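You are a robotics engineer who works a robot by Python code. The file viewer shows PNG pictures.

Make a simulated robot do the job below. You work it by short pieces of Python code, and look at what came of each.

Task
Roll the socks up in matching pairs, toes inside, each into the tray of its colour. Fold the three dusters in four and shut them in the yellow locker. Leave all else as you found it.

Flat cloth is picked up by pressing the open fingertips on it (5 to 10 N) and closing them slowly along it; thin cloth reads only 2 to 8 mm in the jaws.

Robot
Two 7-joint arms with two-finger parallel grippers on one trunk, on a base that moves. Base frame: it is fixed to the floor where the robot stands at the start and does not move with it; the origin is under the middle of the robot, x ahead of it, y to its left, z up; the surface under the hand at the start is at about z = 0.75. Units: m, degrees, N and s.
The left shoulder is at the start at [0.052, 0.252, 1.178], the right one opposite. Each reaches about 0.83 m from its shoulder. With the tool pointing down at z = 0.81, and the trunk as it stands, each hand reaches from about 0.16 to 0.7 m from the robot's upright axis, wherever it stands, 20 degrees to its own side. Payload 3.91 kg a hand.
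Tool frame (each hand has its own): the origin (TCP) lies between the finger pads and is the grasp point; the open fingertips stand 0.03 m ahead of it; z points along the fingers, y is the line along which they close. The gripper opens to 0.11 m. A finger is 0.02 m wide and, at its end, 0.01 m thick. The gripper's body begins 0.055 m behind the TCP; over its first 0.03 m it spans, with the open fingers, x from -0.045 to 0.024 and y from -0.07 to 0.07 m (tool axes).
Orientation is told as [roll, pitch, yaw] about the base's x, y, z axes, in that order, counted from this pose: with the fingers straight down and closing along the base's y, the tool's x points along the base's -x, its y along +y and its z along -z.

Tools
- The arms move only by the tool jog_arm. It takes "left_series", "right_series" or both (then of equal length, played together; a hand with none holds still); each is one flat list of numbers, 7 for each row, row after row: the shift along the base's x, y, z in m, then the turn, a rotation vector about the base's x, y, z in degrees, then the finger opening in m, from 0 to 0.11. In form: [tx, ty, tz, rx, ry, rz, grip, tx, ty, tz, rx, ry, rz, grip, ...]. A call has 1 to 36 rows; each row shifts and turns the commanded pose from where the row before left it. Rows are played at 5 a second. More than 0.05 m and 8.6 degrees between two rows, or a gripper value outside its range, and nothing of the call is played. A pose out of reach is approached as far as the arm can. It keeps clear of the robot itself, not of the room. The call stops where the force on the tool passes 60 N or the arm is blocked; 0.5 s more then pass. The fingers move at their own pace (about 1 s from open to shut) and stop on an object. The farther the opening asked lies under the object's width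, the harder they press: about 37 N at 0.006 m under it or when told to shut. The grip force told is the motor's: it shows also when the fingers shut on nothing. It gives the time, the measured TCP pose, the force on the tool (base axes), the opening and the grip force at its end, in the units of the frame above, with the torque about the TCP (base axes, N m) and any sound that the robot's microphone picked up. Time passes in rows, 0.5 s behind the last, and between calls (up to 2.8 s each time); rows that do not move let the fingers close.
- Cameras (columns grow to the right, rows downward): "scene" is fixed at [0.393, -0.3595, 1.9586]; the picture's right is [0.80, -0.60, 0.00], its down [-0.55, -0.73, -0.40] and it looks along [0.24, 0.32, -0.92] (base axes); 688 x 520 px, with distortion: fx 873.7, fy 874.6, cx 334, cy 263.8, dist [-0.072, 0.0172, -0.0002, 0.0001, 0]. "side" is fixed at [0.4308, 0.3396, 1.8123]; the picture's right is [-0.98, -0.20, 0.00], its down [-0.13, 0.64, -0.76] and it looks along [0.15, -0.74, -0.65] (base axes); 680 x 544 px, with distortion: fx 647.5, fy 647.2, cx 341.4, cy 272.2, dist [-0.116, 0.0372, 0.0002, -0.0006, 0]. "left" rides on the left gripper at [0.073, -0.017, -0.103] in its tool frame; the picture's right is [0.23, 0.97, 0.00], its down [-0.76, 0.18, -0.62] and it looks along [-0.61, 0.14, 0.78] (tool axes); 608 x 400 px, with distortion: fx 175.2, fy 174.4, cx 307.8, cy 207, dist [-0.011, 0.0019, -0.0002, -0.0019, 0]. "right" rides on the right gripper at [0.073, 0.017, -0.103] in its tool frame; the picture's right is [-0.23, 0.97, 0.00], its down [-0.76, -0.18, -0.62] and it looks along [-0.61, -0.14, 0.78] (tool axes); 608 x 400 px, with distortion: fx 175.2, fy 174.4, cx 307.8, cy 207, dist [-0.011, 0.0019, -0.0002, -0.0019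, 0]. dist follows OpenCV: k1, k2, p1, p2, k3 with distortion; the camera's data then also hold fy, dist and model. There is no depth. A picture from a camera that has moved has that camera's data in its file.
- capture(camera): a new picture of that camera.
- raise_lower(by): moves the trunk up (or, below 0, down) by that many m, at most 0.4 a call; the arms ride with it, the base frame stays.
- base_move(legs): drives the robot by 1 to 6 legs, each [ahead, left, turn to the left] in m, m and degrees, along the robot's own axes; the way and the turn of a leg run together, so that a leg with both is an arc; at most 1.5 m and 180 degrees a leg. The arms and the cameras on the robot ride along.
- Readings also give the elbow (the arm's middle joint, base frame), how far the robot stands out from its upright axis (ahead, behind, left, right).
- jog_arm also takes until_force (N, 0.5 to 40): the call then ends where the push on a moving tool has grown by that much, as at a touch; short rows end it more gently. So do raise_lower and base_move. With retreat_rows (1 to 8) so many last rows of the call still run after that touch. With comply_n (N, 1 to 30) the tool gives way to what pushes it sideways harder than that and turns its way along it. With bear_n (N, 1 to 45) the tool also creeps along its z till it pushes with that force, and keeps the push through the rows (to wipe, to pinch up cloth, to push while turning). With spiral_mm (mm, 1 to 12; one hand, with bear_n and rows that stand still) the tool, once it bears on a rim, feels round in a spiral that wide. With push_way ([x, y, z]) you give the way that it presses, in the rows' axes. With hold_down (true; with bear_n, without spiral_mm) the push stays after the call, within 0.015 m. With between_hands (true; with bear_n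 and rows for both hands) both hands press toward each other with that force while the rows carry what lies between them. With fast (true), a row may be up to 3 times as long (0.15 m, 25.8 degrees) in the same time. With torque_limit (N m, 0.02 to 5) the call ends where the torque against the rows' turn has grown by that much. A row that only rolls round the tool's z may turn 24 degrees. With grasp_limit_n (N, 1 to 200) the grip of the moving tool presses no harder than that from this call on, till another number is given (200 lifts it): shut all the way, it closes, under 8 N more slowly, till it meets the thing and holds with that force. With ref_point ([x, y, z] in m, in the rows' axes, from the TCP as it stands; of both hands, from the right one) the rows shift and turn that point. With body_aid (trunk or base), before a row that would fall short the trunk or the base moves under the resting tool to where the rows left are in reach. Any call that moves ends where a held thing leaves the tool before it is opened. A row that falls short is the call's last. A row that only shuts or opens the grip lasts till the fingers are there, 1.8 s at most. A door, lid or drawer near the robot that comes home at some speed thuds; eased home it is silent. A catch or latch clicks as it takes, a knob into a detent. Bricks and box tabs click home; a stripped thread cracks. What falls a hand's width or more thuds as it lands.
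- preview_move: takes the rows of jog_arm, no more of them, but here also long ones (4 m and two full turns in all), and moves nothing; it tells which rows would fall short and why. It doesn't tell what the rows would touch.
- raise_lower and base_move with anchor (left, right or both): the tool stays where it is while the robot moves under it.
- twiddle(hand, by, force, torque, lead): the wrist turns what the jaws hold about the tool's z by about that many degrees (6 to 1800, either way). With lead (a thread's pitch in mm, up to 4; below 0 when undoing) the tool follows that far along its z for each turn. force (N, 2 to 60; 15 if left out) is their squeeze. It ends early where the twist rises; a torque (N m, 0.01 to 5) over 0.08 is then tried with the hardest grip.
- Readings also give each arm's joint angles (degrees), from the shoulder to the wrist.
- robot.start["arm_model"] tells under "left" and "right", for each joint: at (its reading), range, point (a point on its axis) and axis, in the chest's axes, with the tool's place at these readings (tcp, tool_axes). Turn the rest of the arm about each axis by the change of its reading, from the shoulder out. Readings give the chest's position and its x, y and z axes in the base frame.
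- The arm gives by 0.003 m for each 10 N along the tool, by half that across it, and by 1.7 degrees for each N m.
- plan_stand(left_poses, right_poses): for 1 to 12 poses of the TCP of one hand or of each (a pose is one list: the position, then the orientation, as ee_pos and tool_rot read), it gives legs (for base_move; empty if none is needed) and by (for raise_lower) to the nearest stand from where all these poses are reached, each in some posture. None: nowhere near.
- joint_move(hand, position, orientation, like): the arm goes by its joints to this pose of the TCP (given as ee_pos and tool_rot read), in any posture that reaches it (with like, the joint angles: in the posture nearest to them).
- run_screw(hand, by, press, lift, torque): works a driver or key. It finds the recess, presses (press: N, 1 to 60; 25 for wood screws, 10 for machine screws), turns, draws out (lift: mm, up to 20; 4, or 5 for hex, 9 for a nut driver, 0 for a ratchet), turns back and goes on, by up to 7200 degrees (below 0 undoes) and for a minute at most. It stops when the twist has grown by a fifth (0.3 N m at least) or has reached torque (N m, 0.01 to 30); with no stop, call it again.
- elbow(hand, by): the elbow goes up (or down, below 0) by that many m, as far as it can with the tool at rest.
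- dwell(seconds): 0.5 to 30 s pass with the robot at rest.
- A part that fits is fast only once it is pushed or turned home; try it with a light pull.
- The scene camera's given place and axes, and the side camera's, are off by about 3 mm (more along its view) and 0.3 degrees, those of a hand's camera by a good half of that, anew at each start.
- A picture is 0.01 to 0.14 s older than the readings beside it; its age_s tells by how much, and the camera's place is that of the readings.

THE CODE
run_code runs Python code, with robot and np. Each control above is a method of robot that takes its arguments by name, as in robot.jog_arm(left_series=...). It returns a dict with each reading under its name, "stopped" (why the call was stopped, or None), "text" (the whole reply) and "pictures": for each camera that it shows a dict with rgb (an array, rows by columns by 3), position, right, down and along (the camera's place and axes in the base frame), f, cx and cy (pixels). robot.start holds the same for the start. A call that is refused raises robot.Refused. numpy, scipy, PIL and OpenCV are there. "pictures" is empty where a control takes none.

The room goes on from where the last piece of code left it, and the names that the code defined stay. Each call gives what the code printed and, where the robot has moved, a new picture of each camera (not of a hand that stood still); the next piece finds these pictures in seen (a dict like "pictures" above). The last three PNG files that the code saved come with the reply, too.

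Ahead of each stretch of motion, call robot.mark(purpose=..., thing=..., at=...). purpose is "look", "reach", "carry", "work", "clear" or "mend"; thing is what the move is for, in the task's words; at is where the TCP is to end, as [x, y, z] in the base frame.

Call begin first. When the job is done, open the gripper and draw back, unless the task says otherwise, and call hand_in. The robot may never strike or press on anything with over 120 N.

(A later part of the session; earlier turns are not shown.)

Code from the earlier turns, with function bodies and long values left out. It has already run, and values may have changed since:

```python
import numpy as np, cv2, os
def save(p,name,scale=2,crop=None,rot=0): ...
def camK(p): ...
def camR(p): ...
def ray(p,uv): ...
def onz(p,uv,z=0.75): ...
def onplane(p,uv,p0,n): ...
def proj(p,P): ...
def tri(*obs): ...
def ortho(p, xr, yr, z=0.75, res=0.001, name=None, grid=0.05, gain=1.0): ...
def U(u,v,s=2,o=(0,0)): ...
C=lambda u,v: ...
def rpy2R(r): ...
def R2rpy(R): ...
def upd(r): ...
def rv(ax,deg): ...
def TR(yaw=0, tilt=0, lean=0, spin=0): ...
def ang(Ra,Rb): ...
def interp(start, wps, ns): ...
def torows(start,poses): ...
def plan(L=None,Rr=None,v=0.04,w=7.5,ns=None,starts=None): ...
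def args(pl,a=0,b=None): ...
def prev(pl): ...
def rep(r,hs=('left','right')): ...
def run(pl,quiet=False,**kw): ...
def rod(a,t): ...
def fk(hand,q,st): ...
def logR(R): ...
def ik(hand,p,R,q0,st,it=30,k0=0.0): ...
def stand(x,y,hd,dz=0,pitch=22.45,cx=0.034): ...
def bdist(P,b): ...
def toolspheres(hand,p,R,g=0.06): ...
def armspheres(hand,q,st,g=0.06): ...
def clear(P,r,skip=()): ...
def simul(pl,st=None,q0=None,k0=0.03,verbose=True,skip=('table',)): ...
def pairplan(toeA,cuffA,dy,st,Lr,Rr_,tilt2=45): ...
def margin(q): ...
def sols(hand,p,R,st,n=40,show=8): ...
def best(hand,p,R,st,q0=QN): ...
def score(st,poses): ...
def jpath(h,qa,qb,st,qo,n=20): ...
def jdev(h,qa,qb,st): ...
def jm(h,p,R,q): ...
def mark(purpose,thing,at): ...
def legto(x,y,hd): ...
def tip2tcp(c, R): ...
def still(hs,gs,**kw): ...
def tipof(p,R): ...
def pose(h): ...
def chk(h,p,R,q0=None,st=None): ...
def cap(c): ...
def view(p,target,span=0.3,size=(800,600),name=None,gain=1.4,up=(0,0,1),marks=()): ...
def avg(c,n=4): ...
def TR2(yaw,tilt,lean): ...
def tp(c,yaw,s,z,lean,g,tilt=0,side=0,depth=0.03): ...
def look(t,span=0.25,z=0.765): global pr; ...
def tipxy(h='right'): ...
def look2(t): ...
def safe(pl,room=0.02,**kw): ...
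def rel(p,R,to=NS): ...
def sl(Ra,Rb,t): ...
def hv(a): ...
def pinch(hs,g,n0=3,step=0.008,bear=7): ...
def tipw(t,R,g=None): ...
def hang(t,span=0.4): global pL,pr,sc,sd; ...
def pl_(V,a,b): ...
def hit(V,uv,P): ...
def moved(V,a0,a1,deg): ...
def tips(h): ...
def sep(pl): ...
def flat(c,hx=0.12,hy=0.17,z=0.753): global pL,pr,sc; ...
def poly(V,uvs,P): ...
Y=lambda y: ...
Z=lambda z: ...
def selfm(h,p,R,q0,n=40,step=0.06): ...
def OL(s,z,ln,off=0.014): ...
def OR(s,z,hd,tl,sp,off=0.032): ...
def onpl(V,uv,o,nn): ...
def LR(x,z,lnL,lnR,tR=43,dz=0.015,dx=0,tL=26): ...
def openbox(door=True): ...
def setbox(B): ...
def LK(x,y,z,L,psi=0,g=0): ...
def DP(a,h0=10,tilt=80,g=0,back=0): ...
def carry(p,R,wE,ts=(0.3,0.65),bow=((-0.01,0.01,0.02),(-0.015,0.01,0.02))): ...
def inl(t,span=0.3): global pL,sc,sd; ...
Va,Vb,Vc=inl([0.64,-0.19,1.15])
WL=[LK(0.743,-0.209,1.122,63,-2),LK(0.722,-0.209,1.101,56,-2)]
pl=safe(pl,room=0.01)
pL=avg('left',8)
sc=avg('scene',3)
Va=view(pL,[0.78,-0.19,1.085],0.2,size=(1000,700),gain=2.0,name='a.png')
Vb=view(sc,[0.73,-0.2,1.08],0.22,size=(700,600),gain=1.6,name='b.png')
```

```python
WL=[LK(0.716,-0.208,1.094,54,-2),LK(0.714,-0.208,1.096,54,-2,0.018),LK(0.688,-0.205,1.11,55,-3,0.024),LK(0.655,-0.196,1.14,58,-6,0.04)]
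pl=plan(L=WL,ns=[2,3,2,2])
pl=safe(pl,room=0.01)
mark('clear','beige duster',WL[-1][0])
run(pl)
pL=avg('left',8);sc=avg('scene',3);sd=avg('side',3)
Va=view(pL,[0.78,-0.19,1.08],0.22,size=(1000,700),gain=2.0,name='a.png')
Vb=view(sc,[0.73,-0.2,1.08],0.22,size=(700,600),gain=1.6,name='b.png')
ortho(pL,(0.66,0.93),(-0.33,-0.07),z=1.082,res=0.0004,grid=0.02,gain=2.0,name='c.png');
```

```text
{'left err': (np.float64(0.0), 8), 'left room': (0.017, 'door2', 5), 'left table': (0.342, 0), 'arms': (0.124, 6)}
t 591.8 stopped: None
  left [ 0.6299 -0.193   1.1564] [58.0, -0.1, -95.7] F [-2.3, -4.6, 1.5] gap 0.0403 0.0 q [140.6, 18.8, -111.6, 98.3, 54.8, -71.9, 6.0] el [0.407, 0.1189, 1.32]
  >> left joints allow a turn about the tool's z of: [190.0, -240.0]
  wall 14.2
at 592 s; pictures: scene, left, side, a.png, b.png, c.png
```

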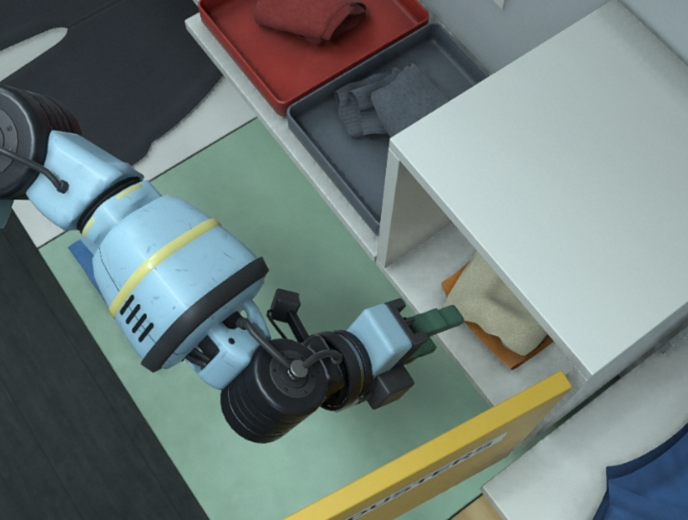

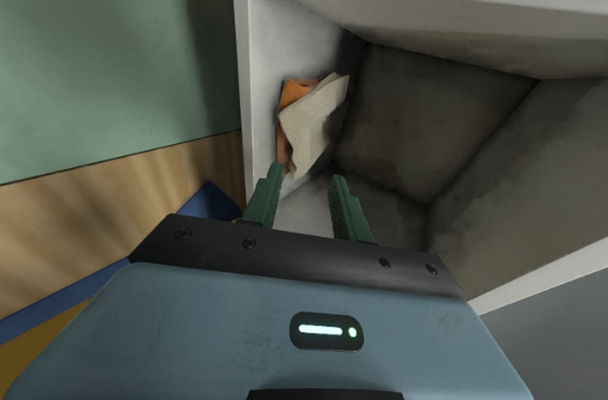

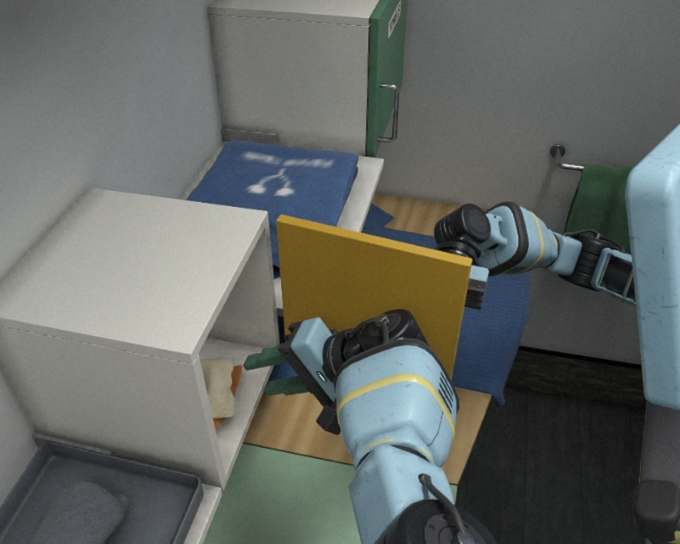

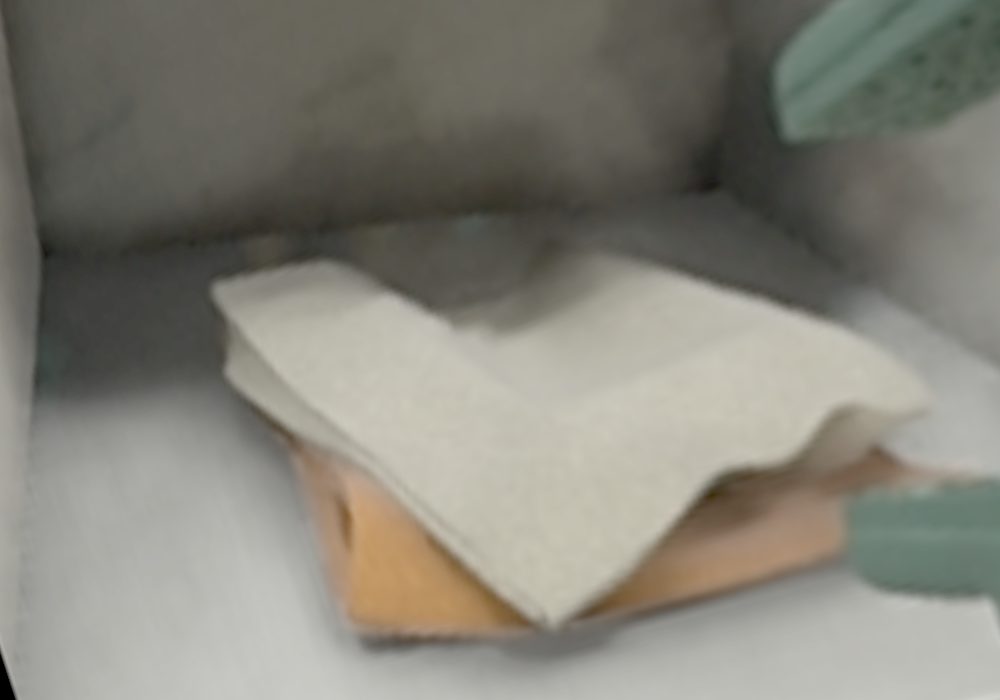

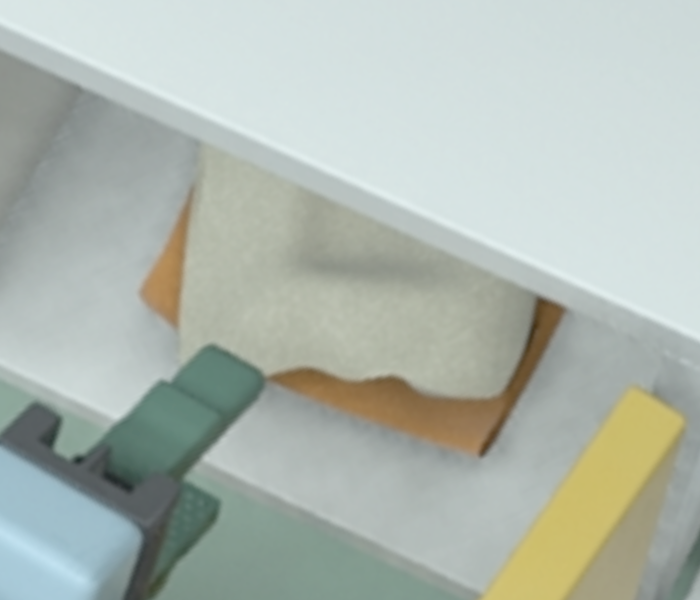

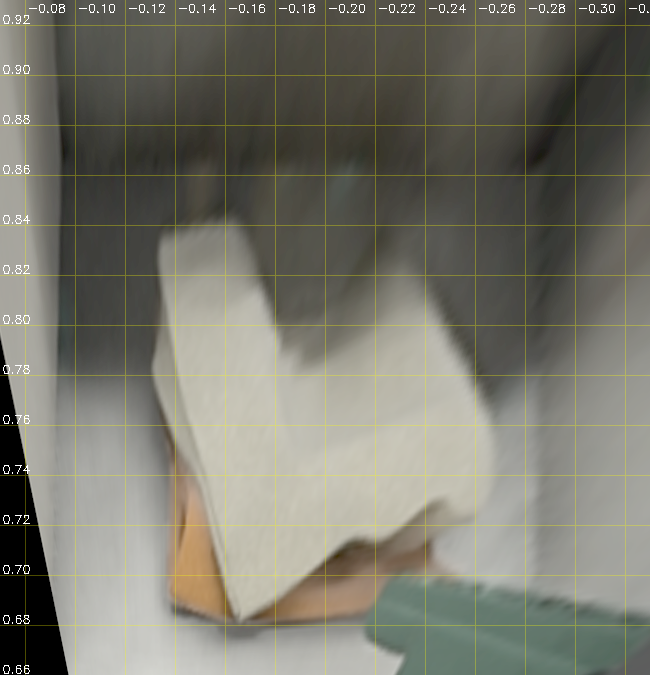

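```python
fl=onz(Va,(550,625),1.081);fr,e=tri((Va,(928,405)),(Vb,(505,395)));print('FL',fl.round(3),'FR',fr,e,np.linalg.norm(fl-fr))
for nm,uv,ref in(('far L top',(213,285),fl),('far L low',(226,372),fl),('far R',(548,245),fr),('hump',(325,260),fl),('dip',(480,325),(fl+fr)/2)):
    print(nm,[(z,onz(Va,uv,z).round(3).tolist()[:2],round(float(np.linalg.norm(onz(Va,uv,z)-ref)),3)) for z in(1.07,1.08,1.09,1.10,1.11)])
print(Va['position'])
pL=avg('left',12)
Va=view(pL,[0.80,-0.18,1.085],0.16,size=(1000,700),gain=2.6,name='a.png')
```

```text
FL [ 0.684 -0.166  1.081] FR [ 0.7202 -0.2575  1.0847] [0.0003, 0.0003] 0.09857276895746969
far L top [(1.07, [0.864, -0.136], 0.183), (1.08, [0.839, -0.134], 0.158), (1.09, [0.813, -0.132], 0.134), (1.1, [0.788, -0.131], 0.112), (1.11, [0.762, -0.129], 0.092)]
far L low [(1.07, [0.809, -0.133], 0.13), (1.08, [0.788, -0.131], 0.11), (1.09, [0.766, -0.13], 0.091), (1.1, [0.745, -0.128], 0.075), (1.11, [0.724, -0.126], 0.064)]
far R [(1.07, [0.865, -0.233], 0.148), (1.08, [0.84, -0.223], 0.124), (1.09, [0.814, -0.214], 0.104), (1.1, [0.788, -0.204], 0.088), (1.11, [0.763, -0.194], 0.08)]
hump [(1.07, [0.873, -0.169], 0.19), (1.08, [0.847, -0.164], 0.164), (1.09, [0.821, -0.16], 0.138), (1.1, [0.795, -0.155], 0.113), (1.11, [0.768, -0.151], 0.091)]
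dip [(1.07, [0.816, -0.197], 0.116), (1.08, [0.794, -0.19], 0.095), (1.09, [0.773, -0.183], 0.077), (1.1, [0.751, -0.176], 0.063), (1.11, [0.729, -0.17], 0.057)]
[ 0.5409 -0.1114  1.1967]
at 592 s; pictures: a.png
```

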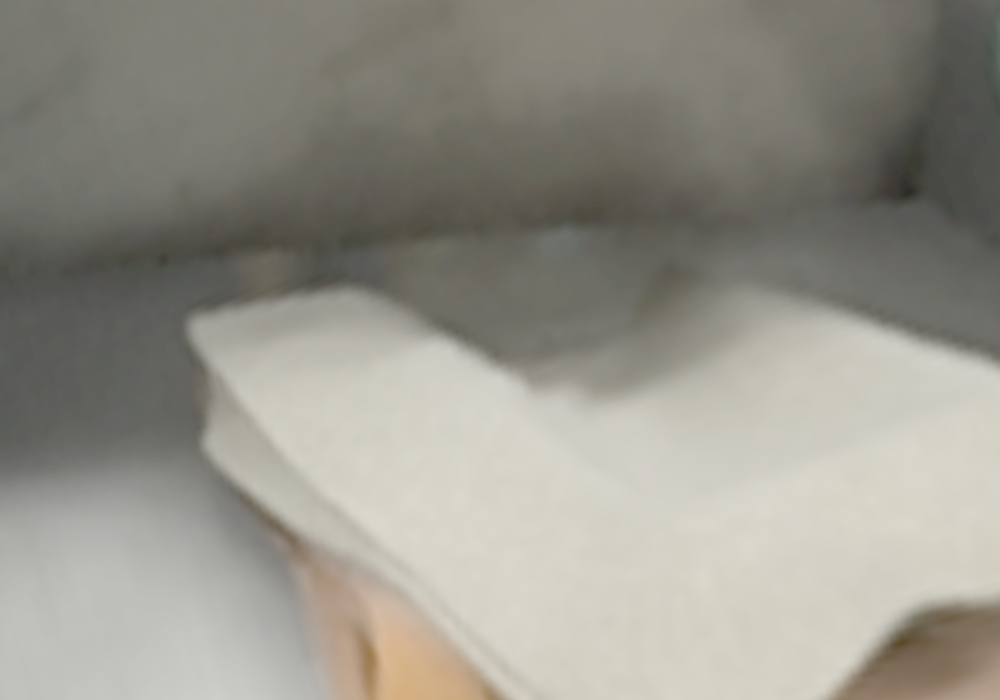

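```python
cBl=np.array([0.456,0.205]);Rp=TR(-178,0);g=0.06
p,R=pose('left')
WL=[tipw([0.595,-0.14,1.10],sl(R,Rp,0.2),g),tipw([0.51,0.04,0.97],sl(R,Rp,0.6),g),tipw([cBl[0]+0.004,cBl[1]-0.01,0.835],sl(R,Rp,0.98),g)]
pl=plan(L=WL,w=8.3,v=0.042);print(pl['ns']);simul(pl)
r=robot.preview_move(**args(pl,0,36));print(r['text'][:300])
```

```text
[3, 6, 5]
2 left [ 137.   35. -106.  116.   59.  -71.  -13.] el [0.4  0.21 1.29]
8 left [ 123.   70. -103.  130.   74.  -66.  -72.] el [0.3  0.37 1.2 ]
13 left [ 104.   81. -103.  117.   78.  -70. -126.] el [0.25 0.4  1.16]
{'left err': (np.float64(0.0), 13), 'left room': (0.049, 'door1', 0), 'left table': (0.169, 13), 'arms': (0.136, 0)}
every row is in reach
at 592 s; pictures: scene, side
```

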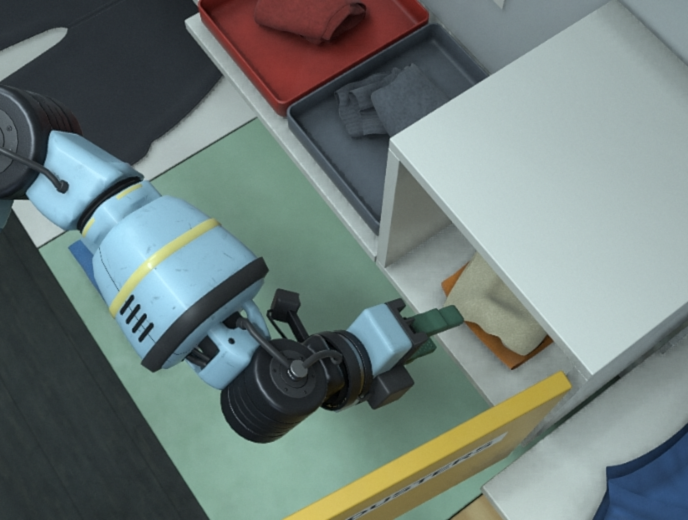

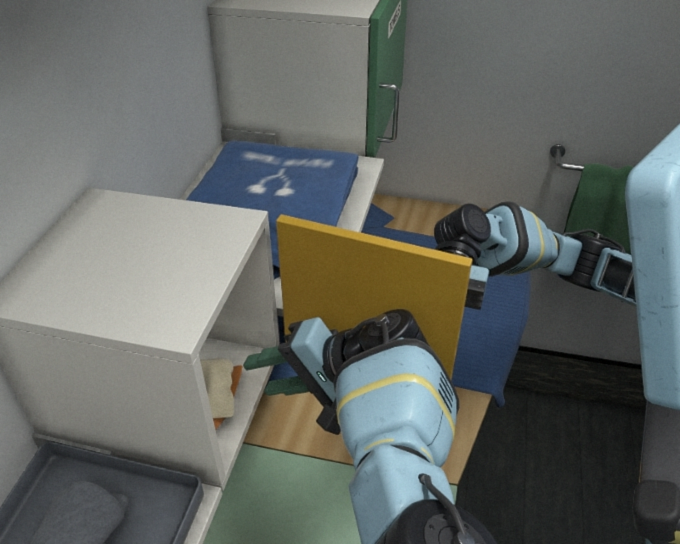

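```python
WL=WL[:2]+[tipw([cBl[0]+0.002,cBl[1]-0.004,0.81],Rp,g)]
pl=safe(plan(L=WL,w=8.3,v=0.042))
mark('reach','blue duster, middle',[cBl[0],cBl[1],0.783])
run(pl)
pL=avg('left',5);sc=avg('scene',3)
ortho(pL,(0.36,0.58),(0.04,0.38),z=0.755,res=0.0004,grid=0.02,gain=1.5,name='a.png');
Va=view(pL,[0.46,0.205,0.76],0.32,size=(900,600),gain=1.6,name='b.png')
```

```text
{'left err': (np.float64(0.0), 14), 'left room': (0.049, 'door1', 0), 'left table': (0.145, 14), 'arms': (0.136, 0)}
t 595.4 stopped: None
  left [0.4586 0.2007 0.8389] [0.1, 0.0, -178.2] F [0.1, -0.2, 1.4] gap 0.0599 0.2 q [121.0, 77.7, -127.4, 114.7, 78.8, -63.0, -127.2] el [0.2659, 0.3931, 1.1731]
  >> left joints allow a turn about the tool's z of: [40.0, -300.0]
  wall 4.6
at 595 s; pictures: scene, left, side, a.png, b.png
```

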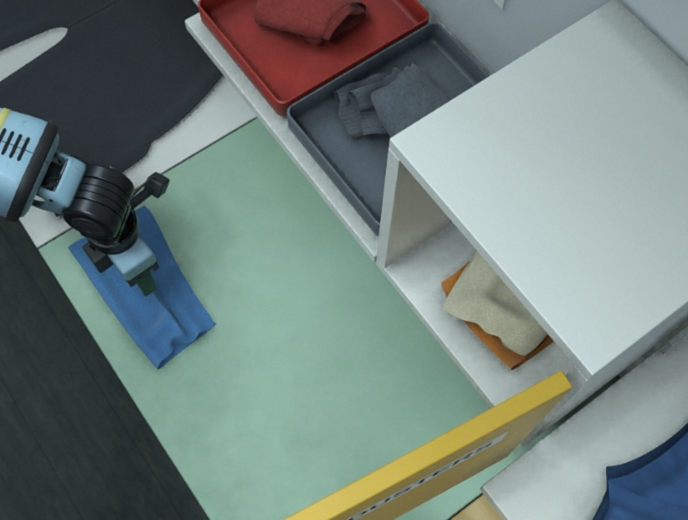

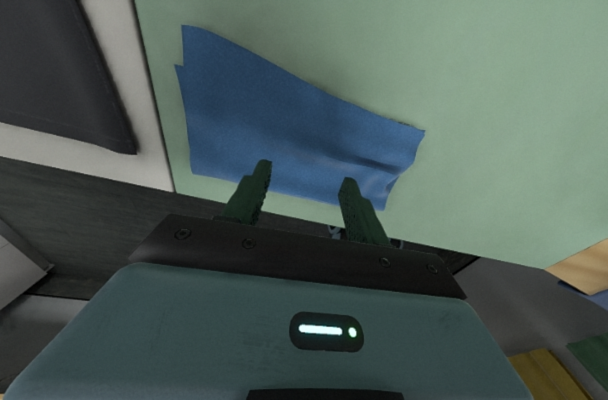

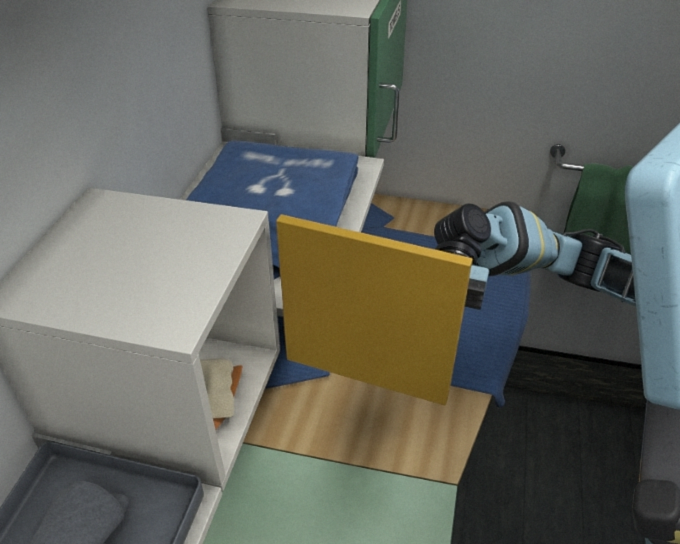

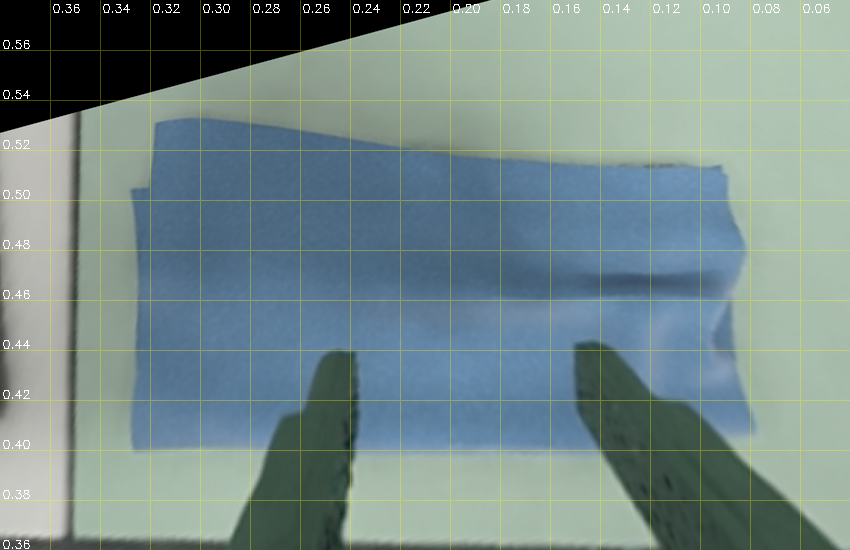

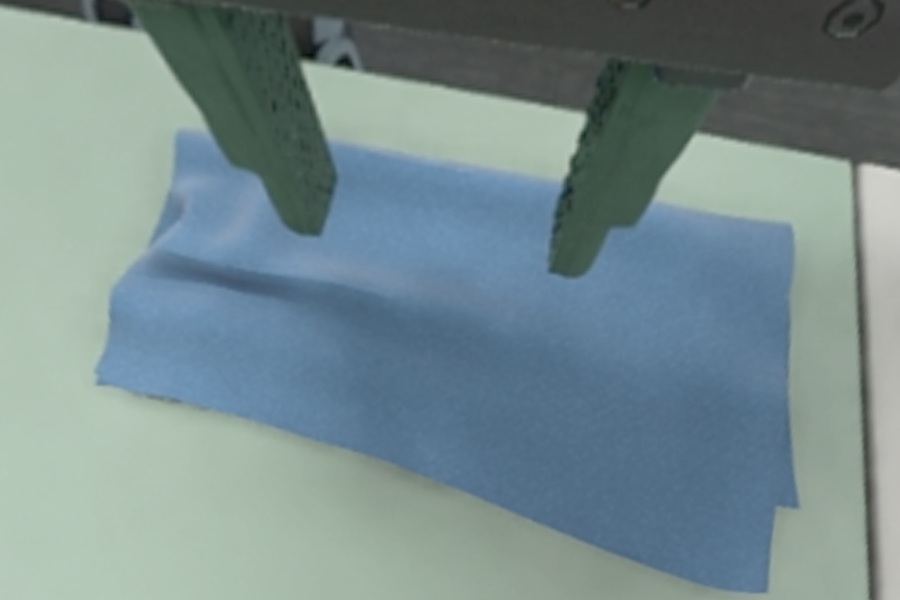

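```python
Rp=TR(-179.5,0)
run(safe(plan(L=[tipw([0.456,0.2045,0.761],Rp,0.058)],ns=[3])),quiet=True)
mark('work','blue duster, second fold',pose('left')[0])
pinch(('left',),0.058,n0=4,step=0.007)
pL=avg('left',4)
Va=view(pL,[0.46,0.205,0.76],0.3,size=(900,600),gain=1.6,name='a.png')
ortho(pL,(0.36,0.58),(0.04,0.38),z=0.755,res=0.0004,grid=0.02,gain=1.5,name='b.png');
```

```text
{'left err': (np.float64(0.0), 2), 'left room': (0.154, 'shelf', 0), 'left table': (0.096, 2), 'arms': (0.495, 0)}
t 601.2 stopped: None
  left [0.4565 0.2036 0.7819] [0.0, 0.2, -179.4] F [0.2, -1.4, 7.1] gap 0.0022 37.2 q [108.4, 73.9, -123.9, 109.1, 74.5, -55.0, -127.1] el [0.2828, 0.3819, 1.1541]
  >> left joints allow a turn about the tool's z of: [40.0, -300.0]
  wall 19.0
at 601 s; pictures: scene, left, side, a.png, b.png
```

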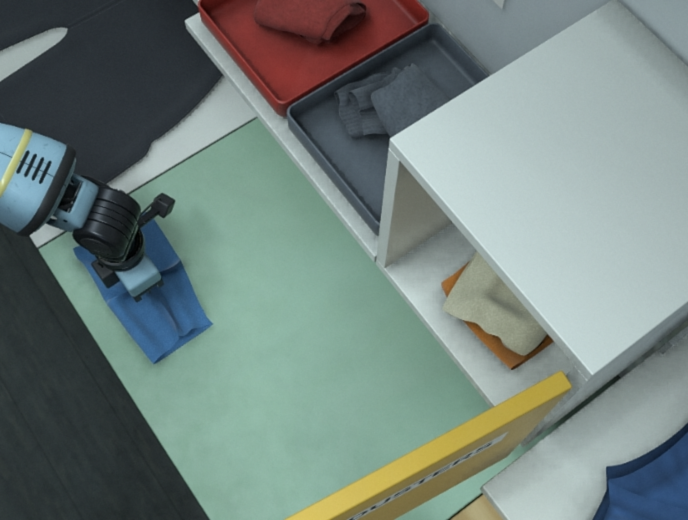

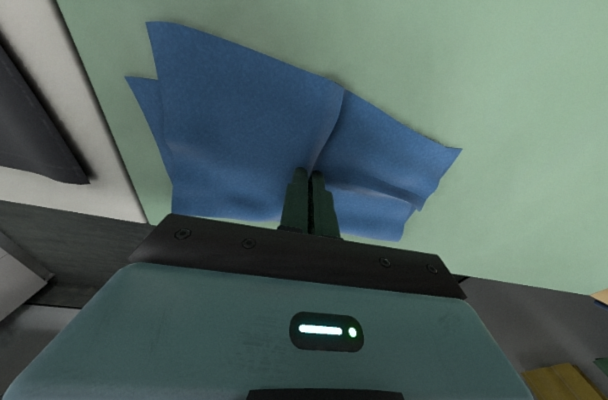

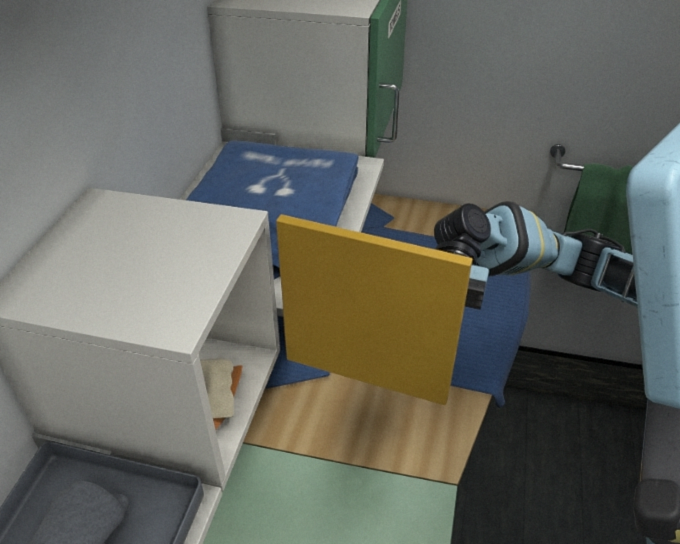

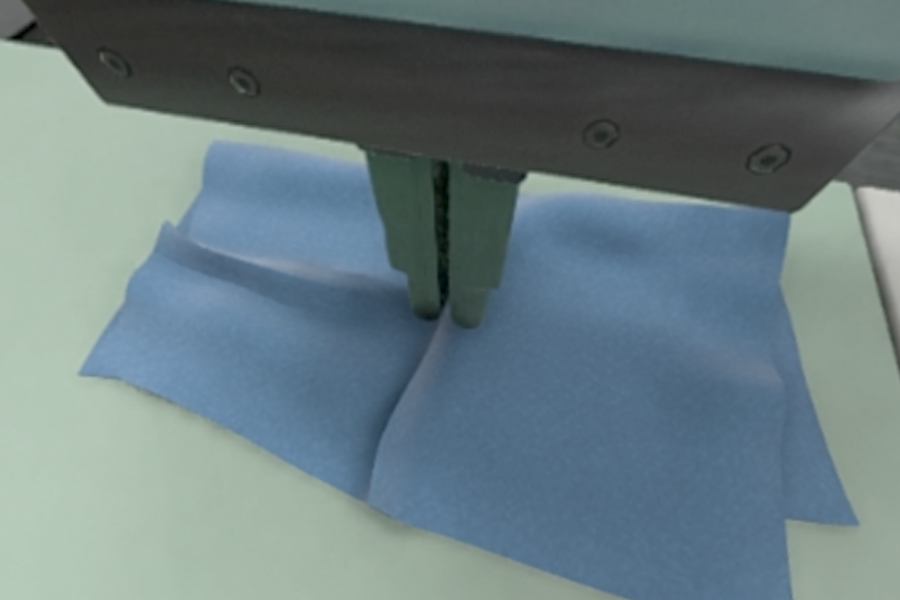

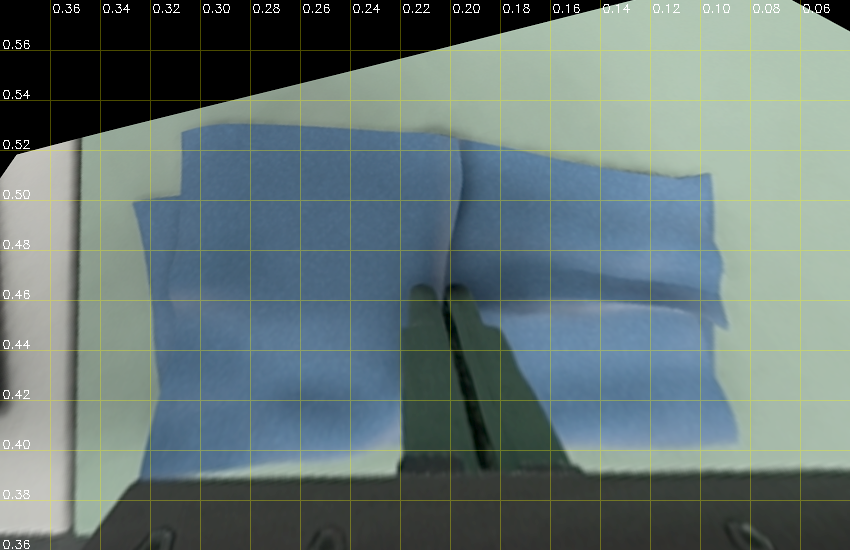

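```python
mark('mend','blue duster, only one layer caught',[0.445,0.2045,0.782])
r=still(('left',),[0.008,0.016,0.024],bear_n=6,push_way=[0,0,-1])
p,R=pose('left')
run(plan(L=[(np.array([0.453,0.2045,0.797]),Rp,0.04),(np.array([0.445,0.2045,0.793]),Rp,0.072)],ns=[2,3]),quiet=True)
pL=avg('left',4)
Va=view(pL,[0.46,0.205,0.76],0.3,size=(900,600),gain=1.6,name='a.png')
ortho(pL,(0.36,0.58),(0.04,0.38),z=0.755,res=0.0004,grid=0.02,gain=1.5,name='b.png');
```

```text
t 607.2 stopped: None
  left [0.4566 0.2043 0.7819] [0.0, 0.3, -179.5] F [0.1, -1.2, 6.0] gap 0.0238 0.1 q [108.4, 74.1, -123.8, 109.2, 74.2, -55.0, -127.0] el [0.2822, 0.383, 1.1541]
  >> left joints allow a turn about the tool's z of: [40.0, -300.0]
at 609 s; pictures: scene, left, side, a.png, b.png
```

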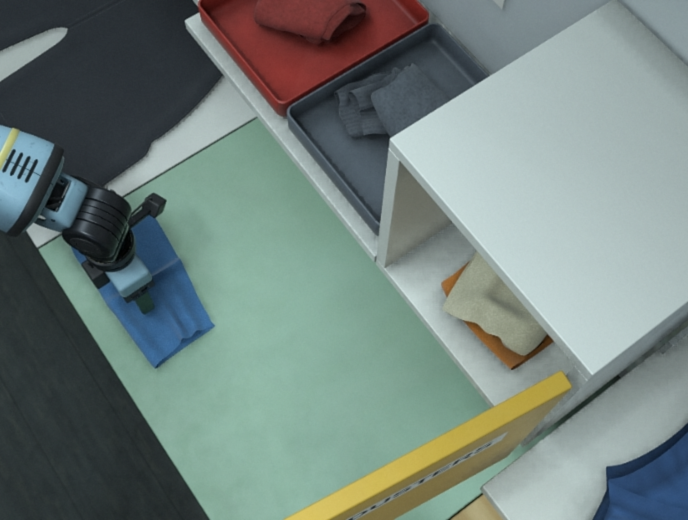

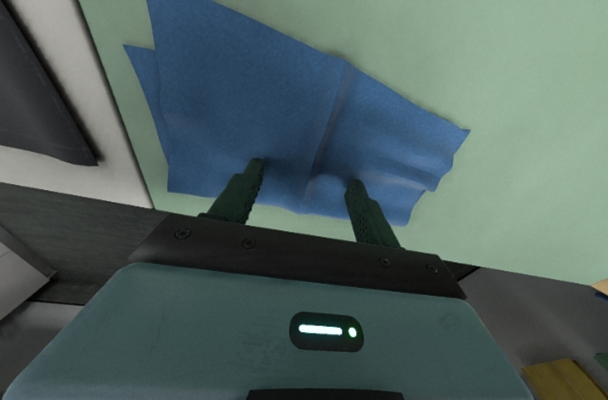

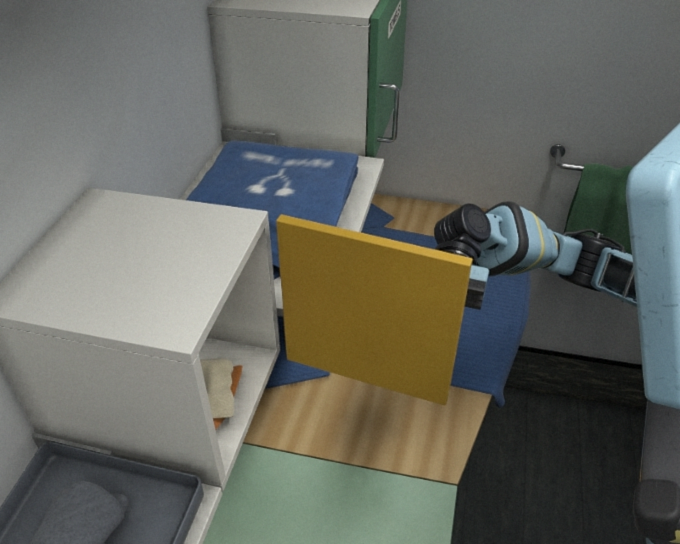

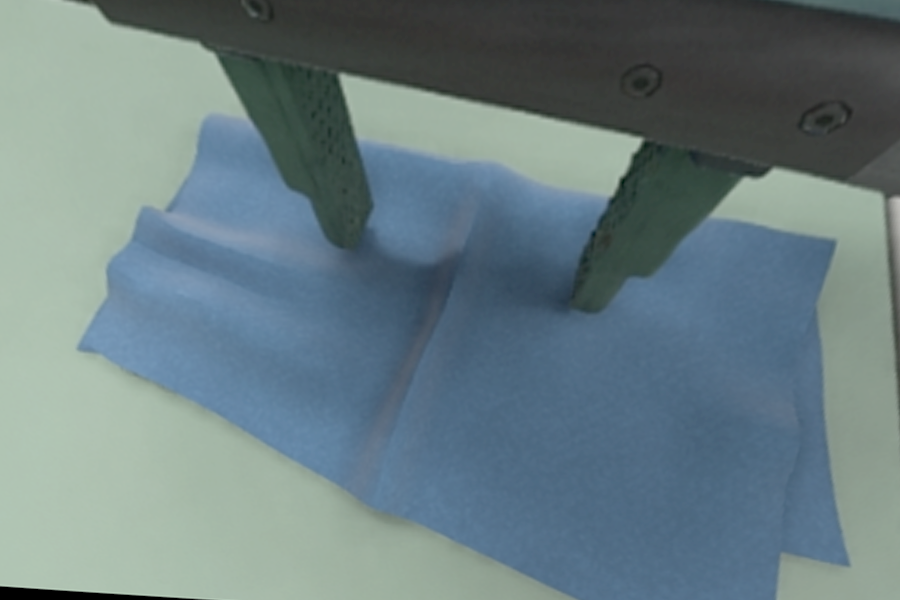

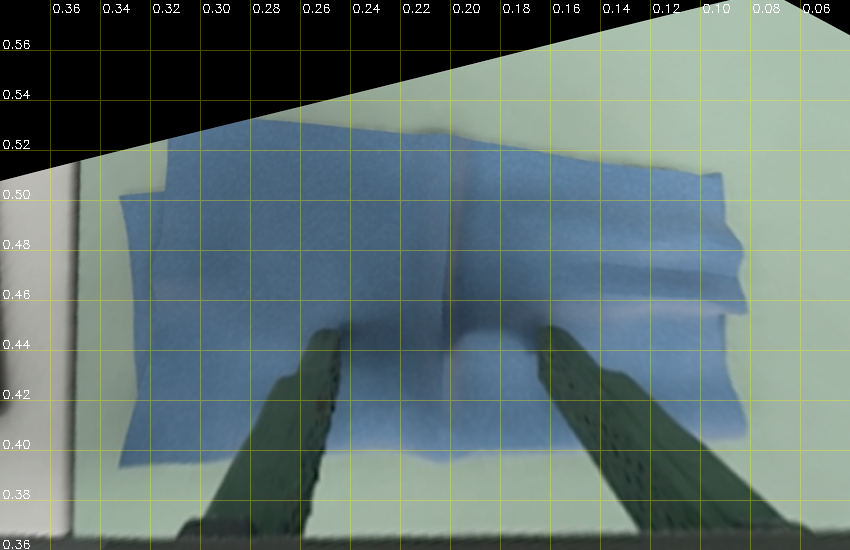

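```python
mark('work','blue duster, second fold',[0.445,0.2045,0.782])
pinch(('left',),0.072,n0=5,step=0.006,bear=10)
pL=avg('left',4)
Va=view(pL,[0.46,0.205,0.76],0.3,size=(900,600),gain=1.6,name='a.png')
ortho(pL,(0.36,0.58),(0.04,0.38),z=0.755,res=0.0004,grid=0.02,gain=1.5,name='b.png');
```

```text
t 619.6 stopped: None
  left [0.4457 0.2037 0.7819] [-0.1, 0.1, -179.4] F [0.1, 0.5, 10.2] gap 0.0031 36.4 q [106.8, 75.4, -122.4, 111.2, 72.6, -55.8, -125.9] el [0.2751, 0.387, 1.152]
  >> left joints allow a turn about the tool's z of: [40.0, -300.0]
  wall 41.8
at 620 s; pictures: scene, left, side, a.png, b.png
```

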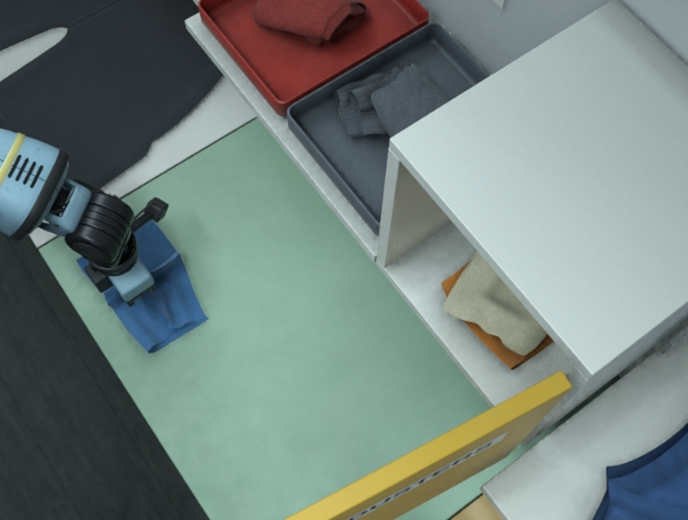

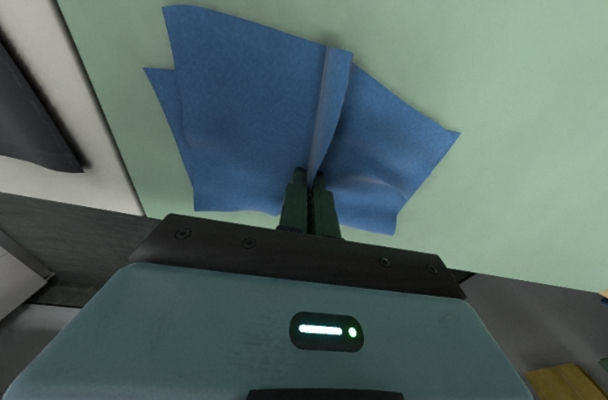

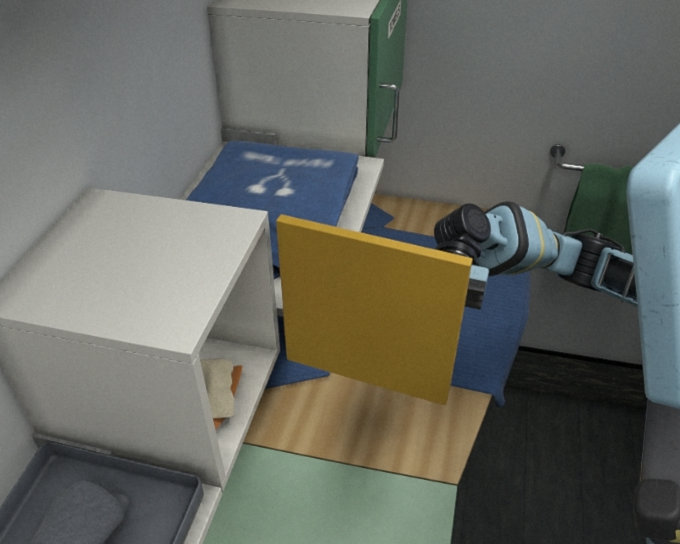

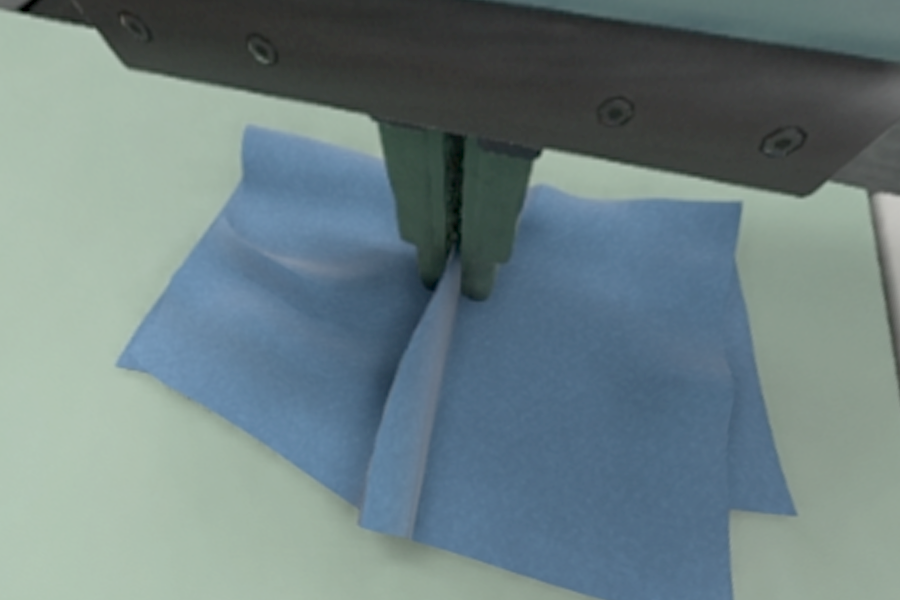

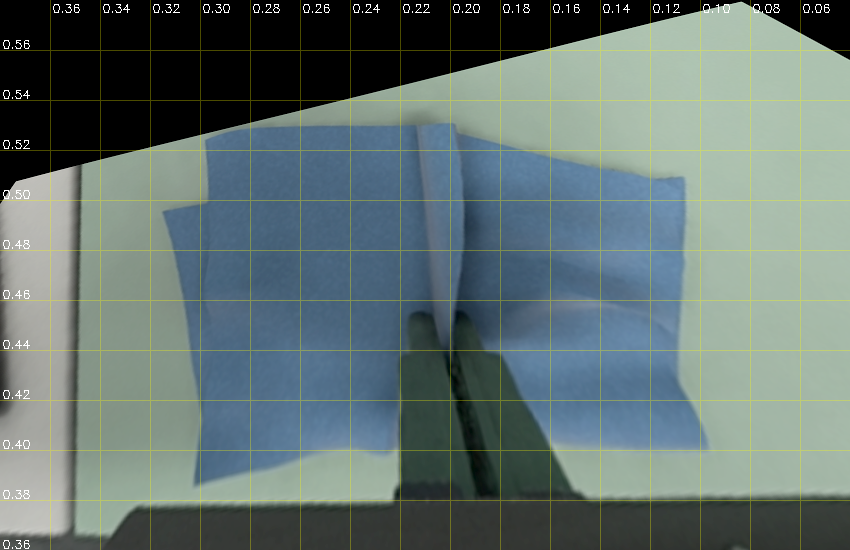

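```python
p,R=pose('left')
WL=[(p+[0,0,0.012],R,0),(p+[0,0,0.13],R,0)]
pl=safe(plan(L=WL,ns=[2,7]))
run(pl)
pL=avg('left',4);sc=avg('scene',3)
t=tips('left')+[0,0,-0.05]
Va=view(pL,t,0.24,size=(800,700),gain=1.6,name='a.png')
Vb=view(sc,t,0.22,size=(600,600),gain=1.6,name='b.png')
```

```text
{'left err': (np.float64(0.0), 8), 'left room': (0.137, 'shelf', 8), 'left table': (0.089, 0), 'arms': (0.482, 8)}
t 622.0 stopped: None
  left [0.4437 0.205  0.9086] [-0.2, -0.4, -179.3] F [0.5, -0.3, 1.0] gap 0.0031 36.7 q [117.7, 85.3, -110.6, 121.8, 82.3, -77.2, -130.2] el [0.2281, 0.411, 1.173]
  >> left joints allow a turn about the tool's z of: [40.0, -300.0]
  wall 12.2
at 622 s; pictures: scene, left, side, a.png, b.png
```

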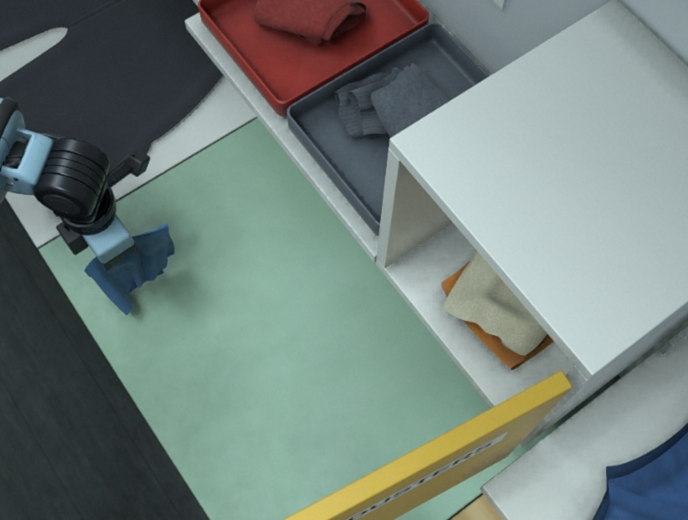

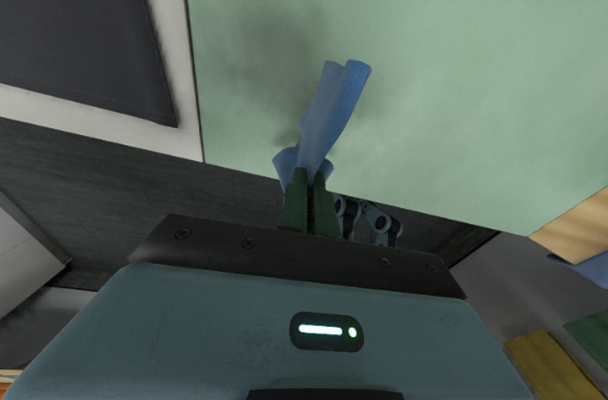

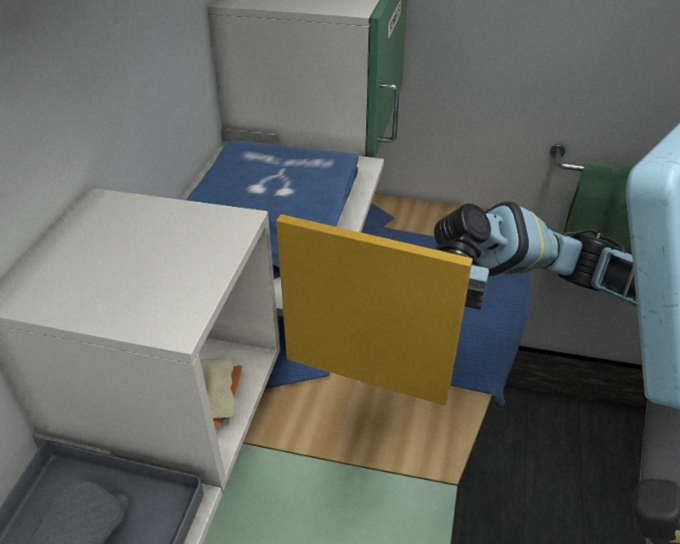

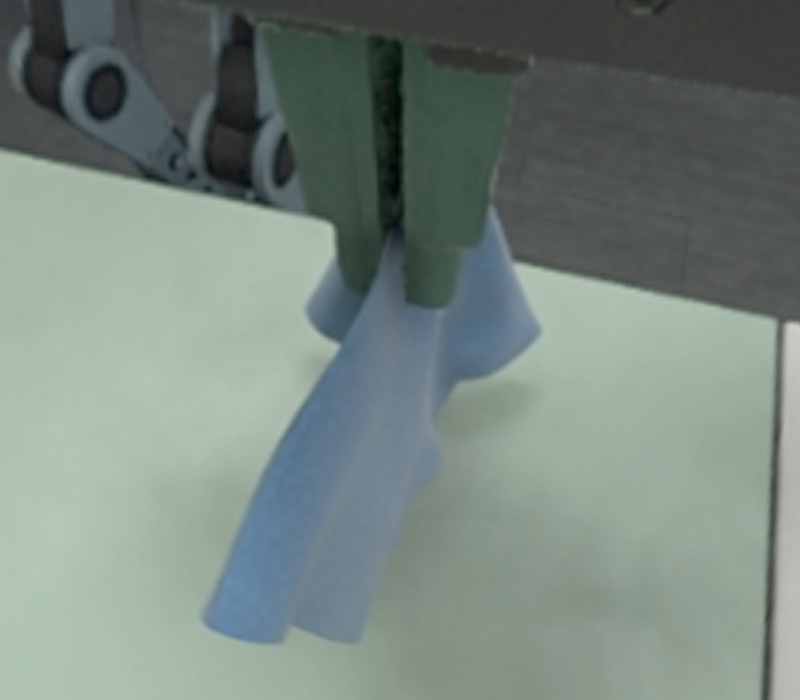

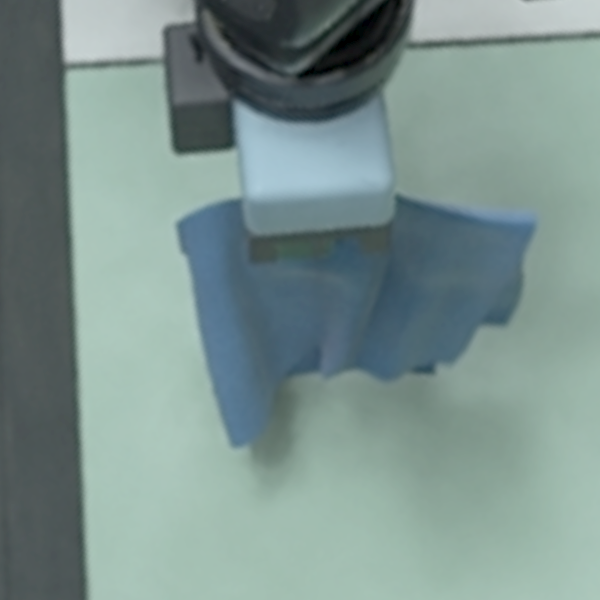

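```python
p,R=pose('left')
wE=LK(0.62,-0.188,1.215,88,-8)
WL=carry(p,R,wE,bow=((0.0,0.0,0.01),(-0.005,0.01,0.02)))
pl=plan(L=WL,w=8,v=0.035);print(pl['ns']);simul(pl)
r=robot.preview_move(**args(pl,0,36));print(r['text'][:300]);assert 'every row' in r['text']
pl=safe(pl,room=0.025)
mark('carry','blue duster',LK(0.725,-0.21,1.11,54,-2)[0])
run(pl)
for i in range(10): cap('scene')
Va,Vb,Vc=inl([0.64,-0.19,1.16])
```

```text
[5, 6, 6]
4 left [114.  83. -91. 132.  80. -65. -97.] el [0.24 0.41 1.18]
10 left [110.  64. -76. 138.  45. -70. -41.] el [0.33 0.34 1.18]
16 left [107.  24. -76. 115.   1. -94. -13.] el [0.44 0.14 1.15]
{'left err': (np.float64(0.0), 16), 'left room': (0.031, 'door0', 16), 'left table': (0.23, 0), 'arms': (0.121, 16)}
every row is in reach
{'left err': (np.float64(0.0), 16), 'left room': (0.031, 'door0', 16), 'left table': (0.23, 0), 'arms': (0.121, 16)}
t 626.9 stopped: None
  left [ 0.5905 -0.1833  1.2156] [87.9, 0.2, -97.7] F [-3.2, -5.8, 1.7] gap 0.0031 36.8 q [121.9, 25.4, -92.4, 114.7, 10.7, -93.1, 1.9] el [0.4321, 0.149, 1.228]
  >> left joints allow a turn about the tool's z of: [220.0, -240.0]
  wall 20.3
at 628 s; pictures: scene, left, side, a.png, b.png, c.png
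```

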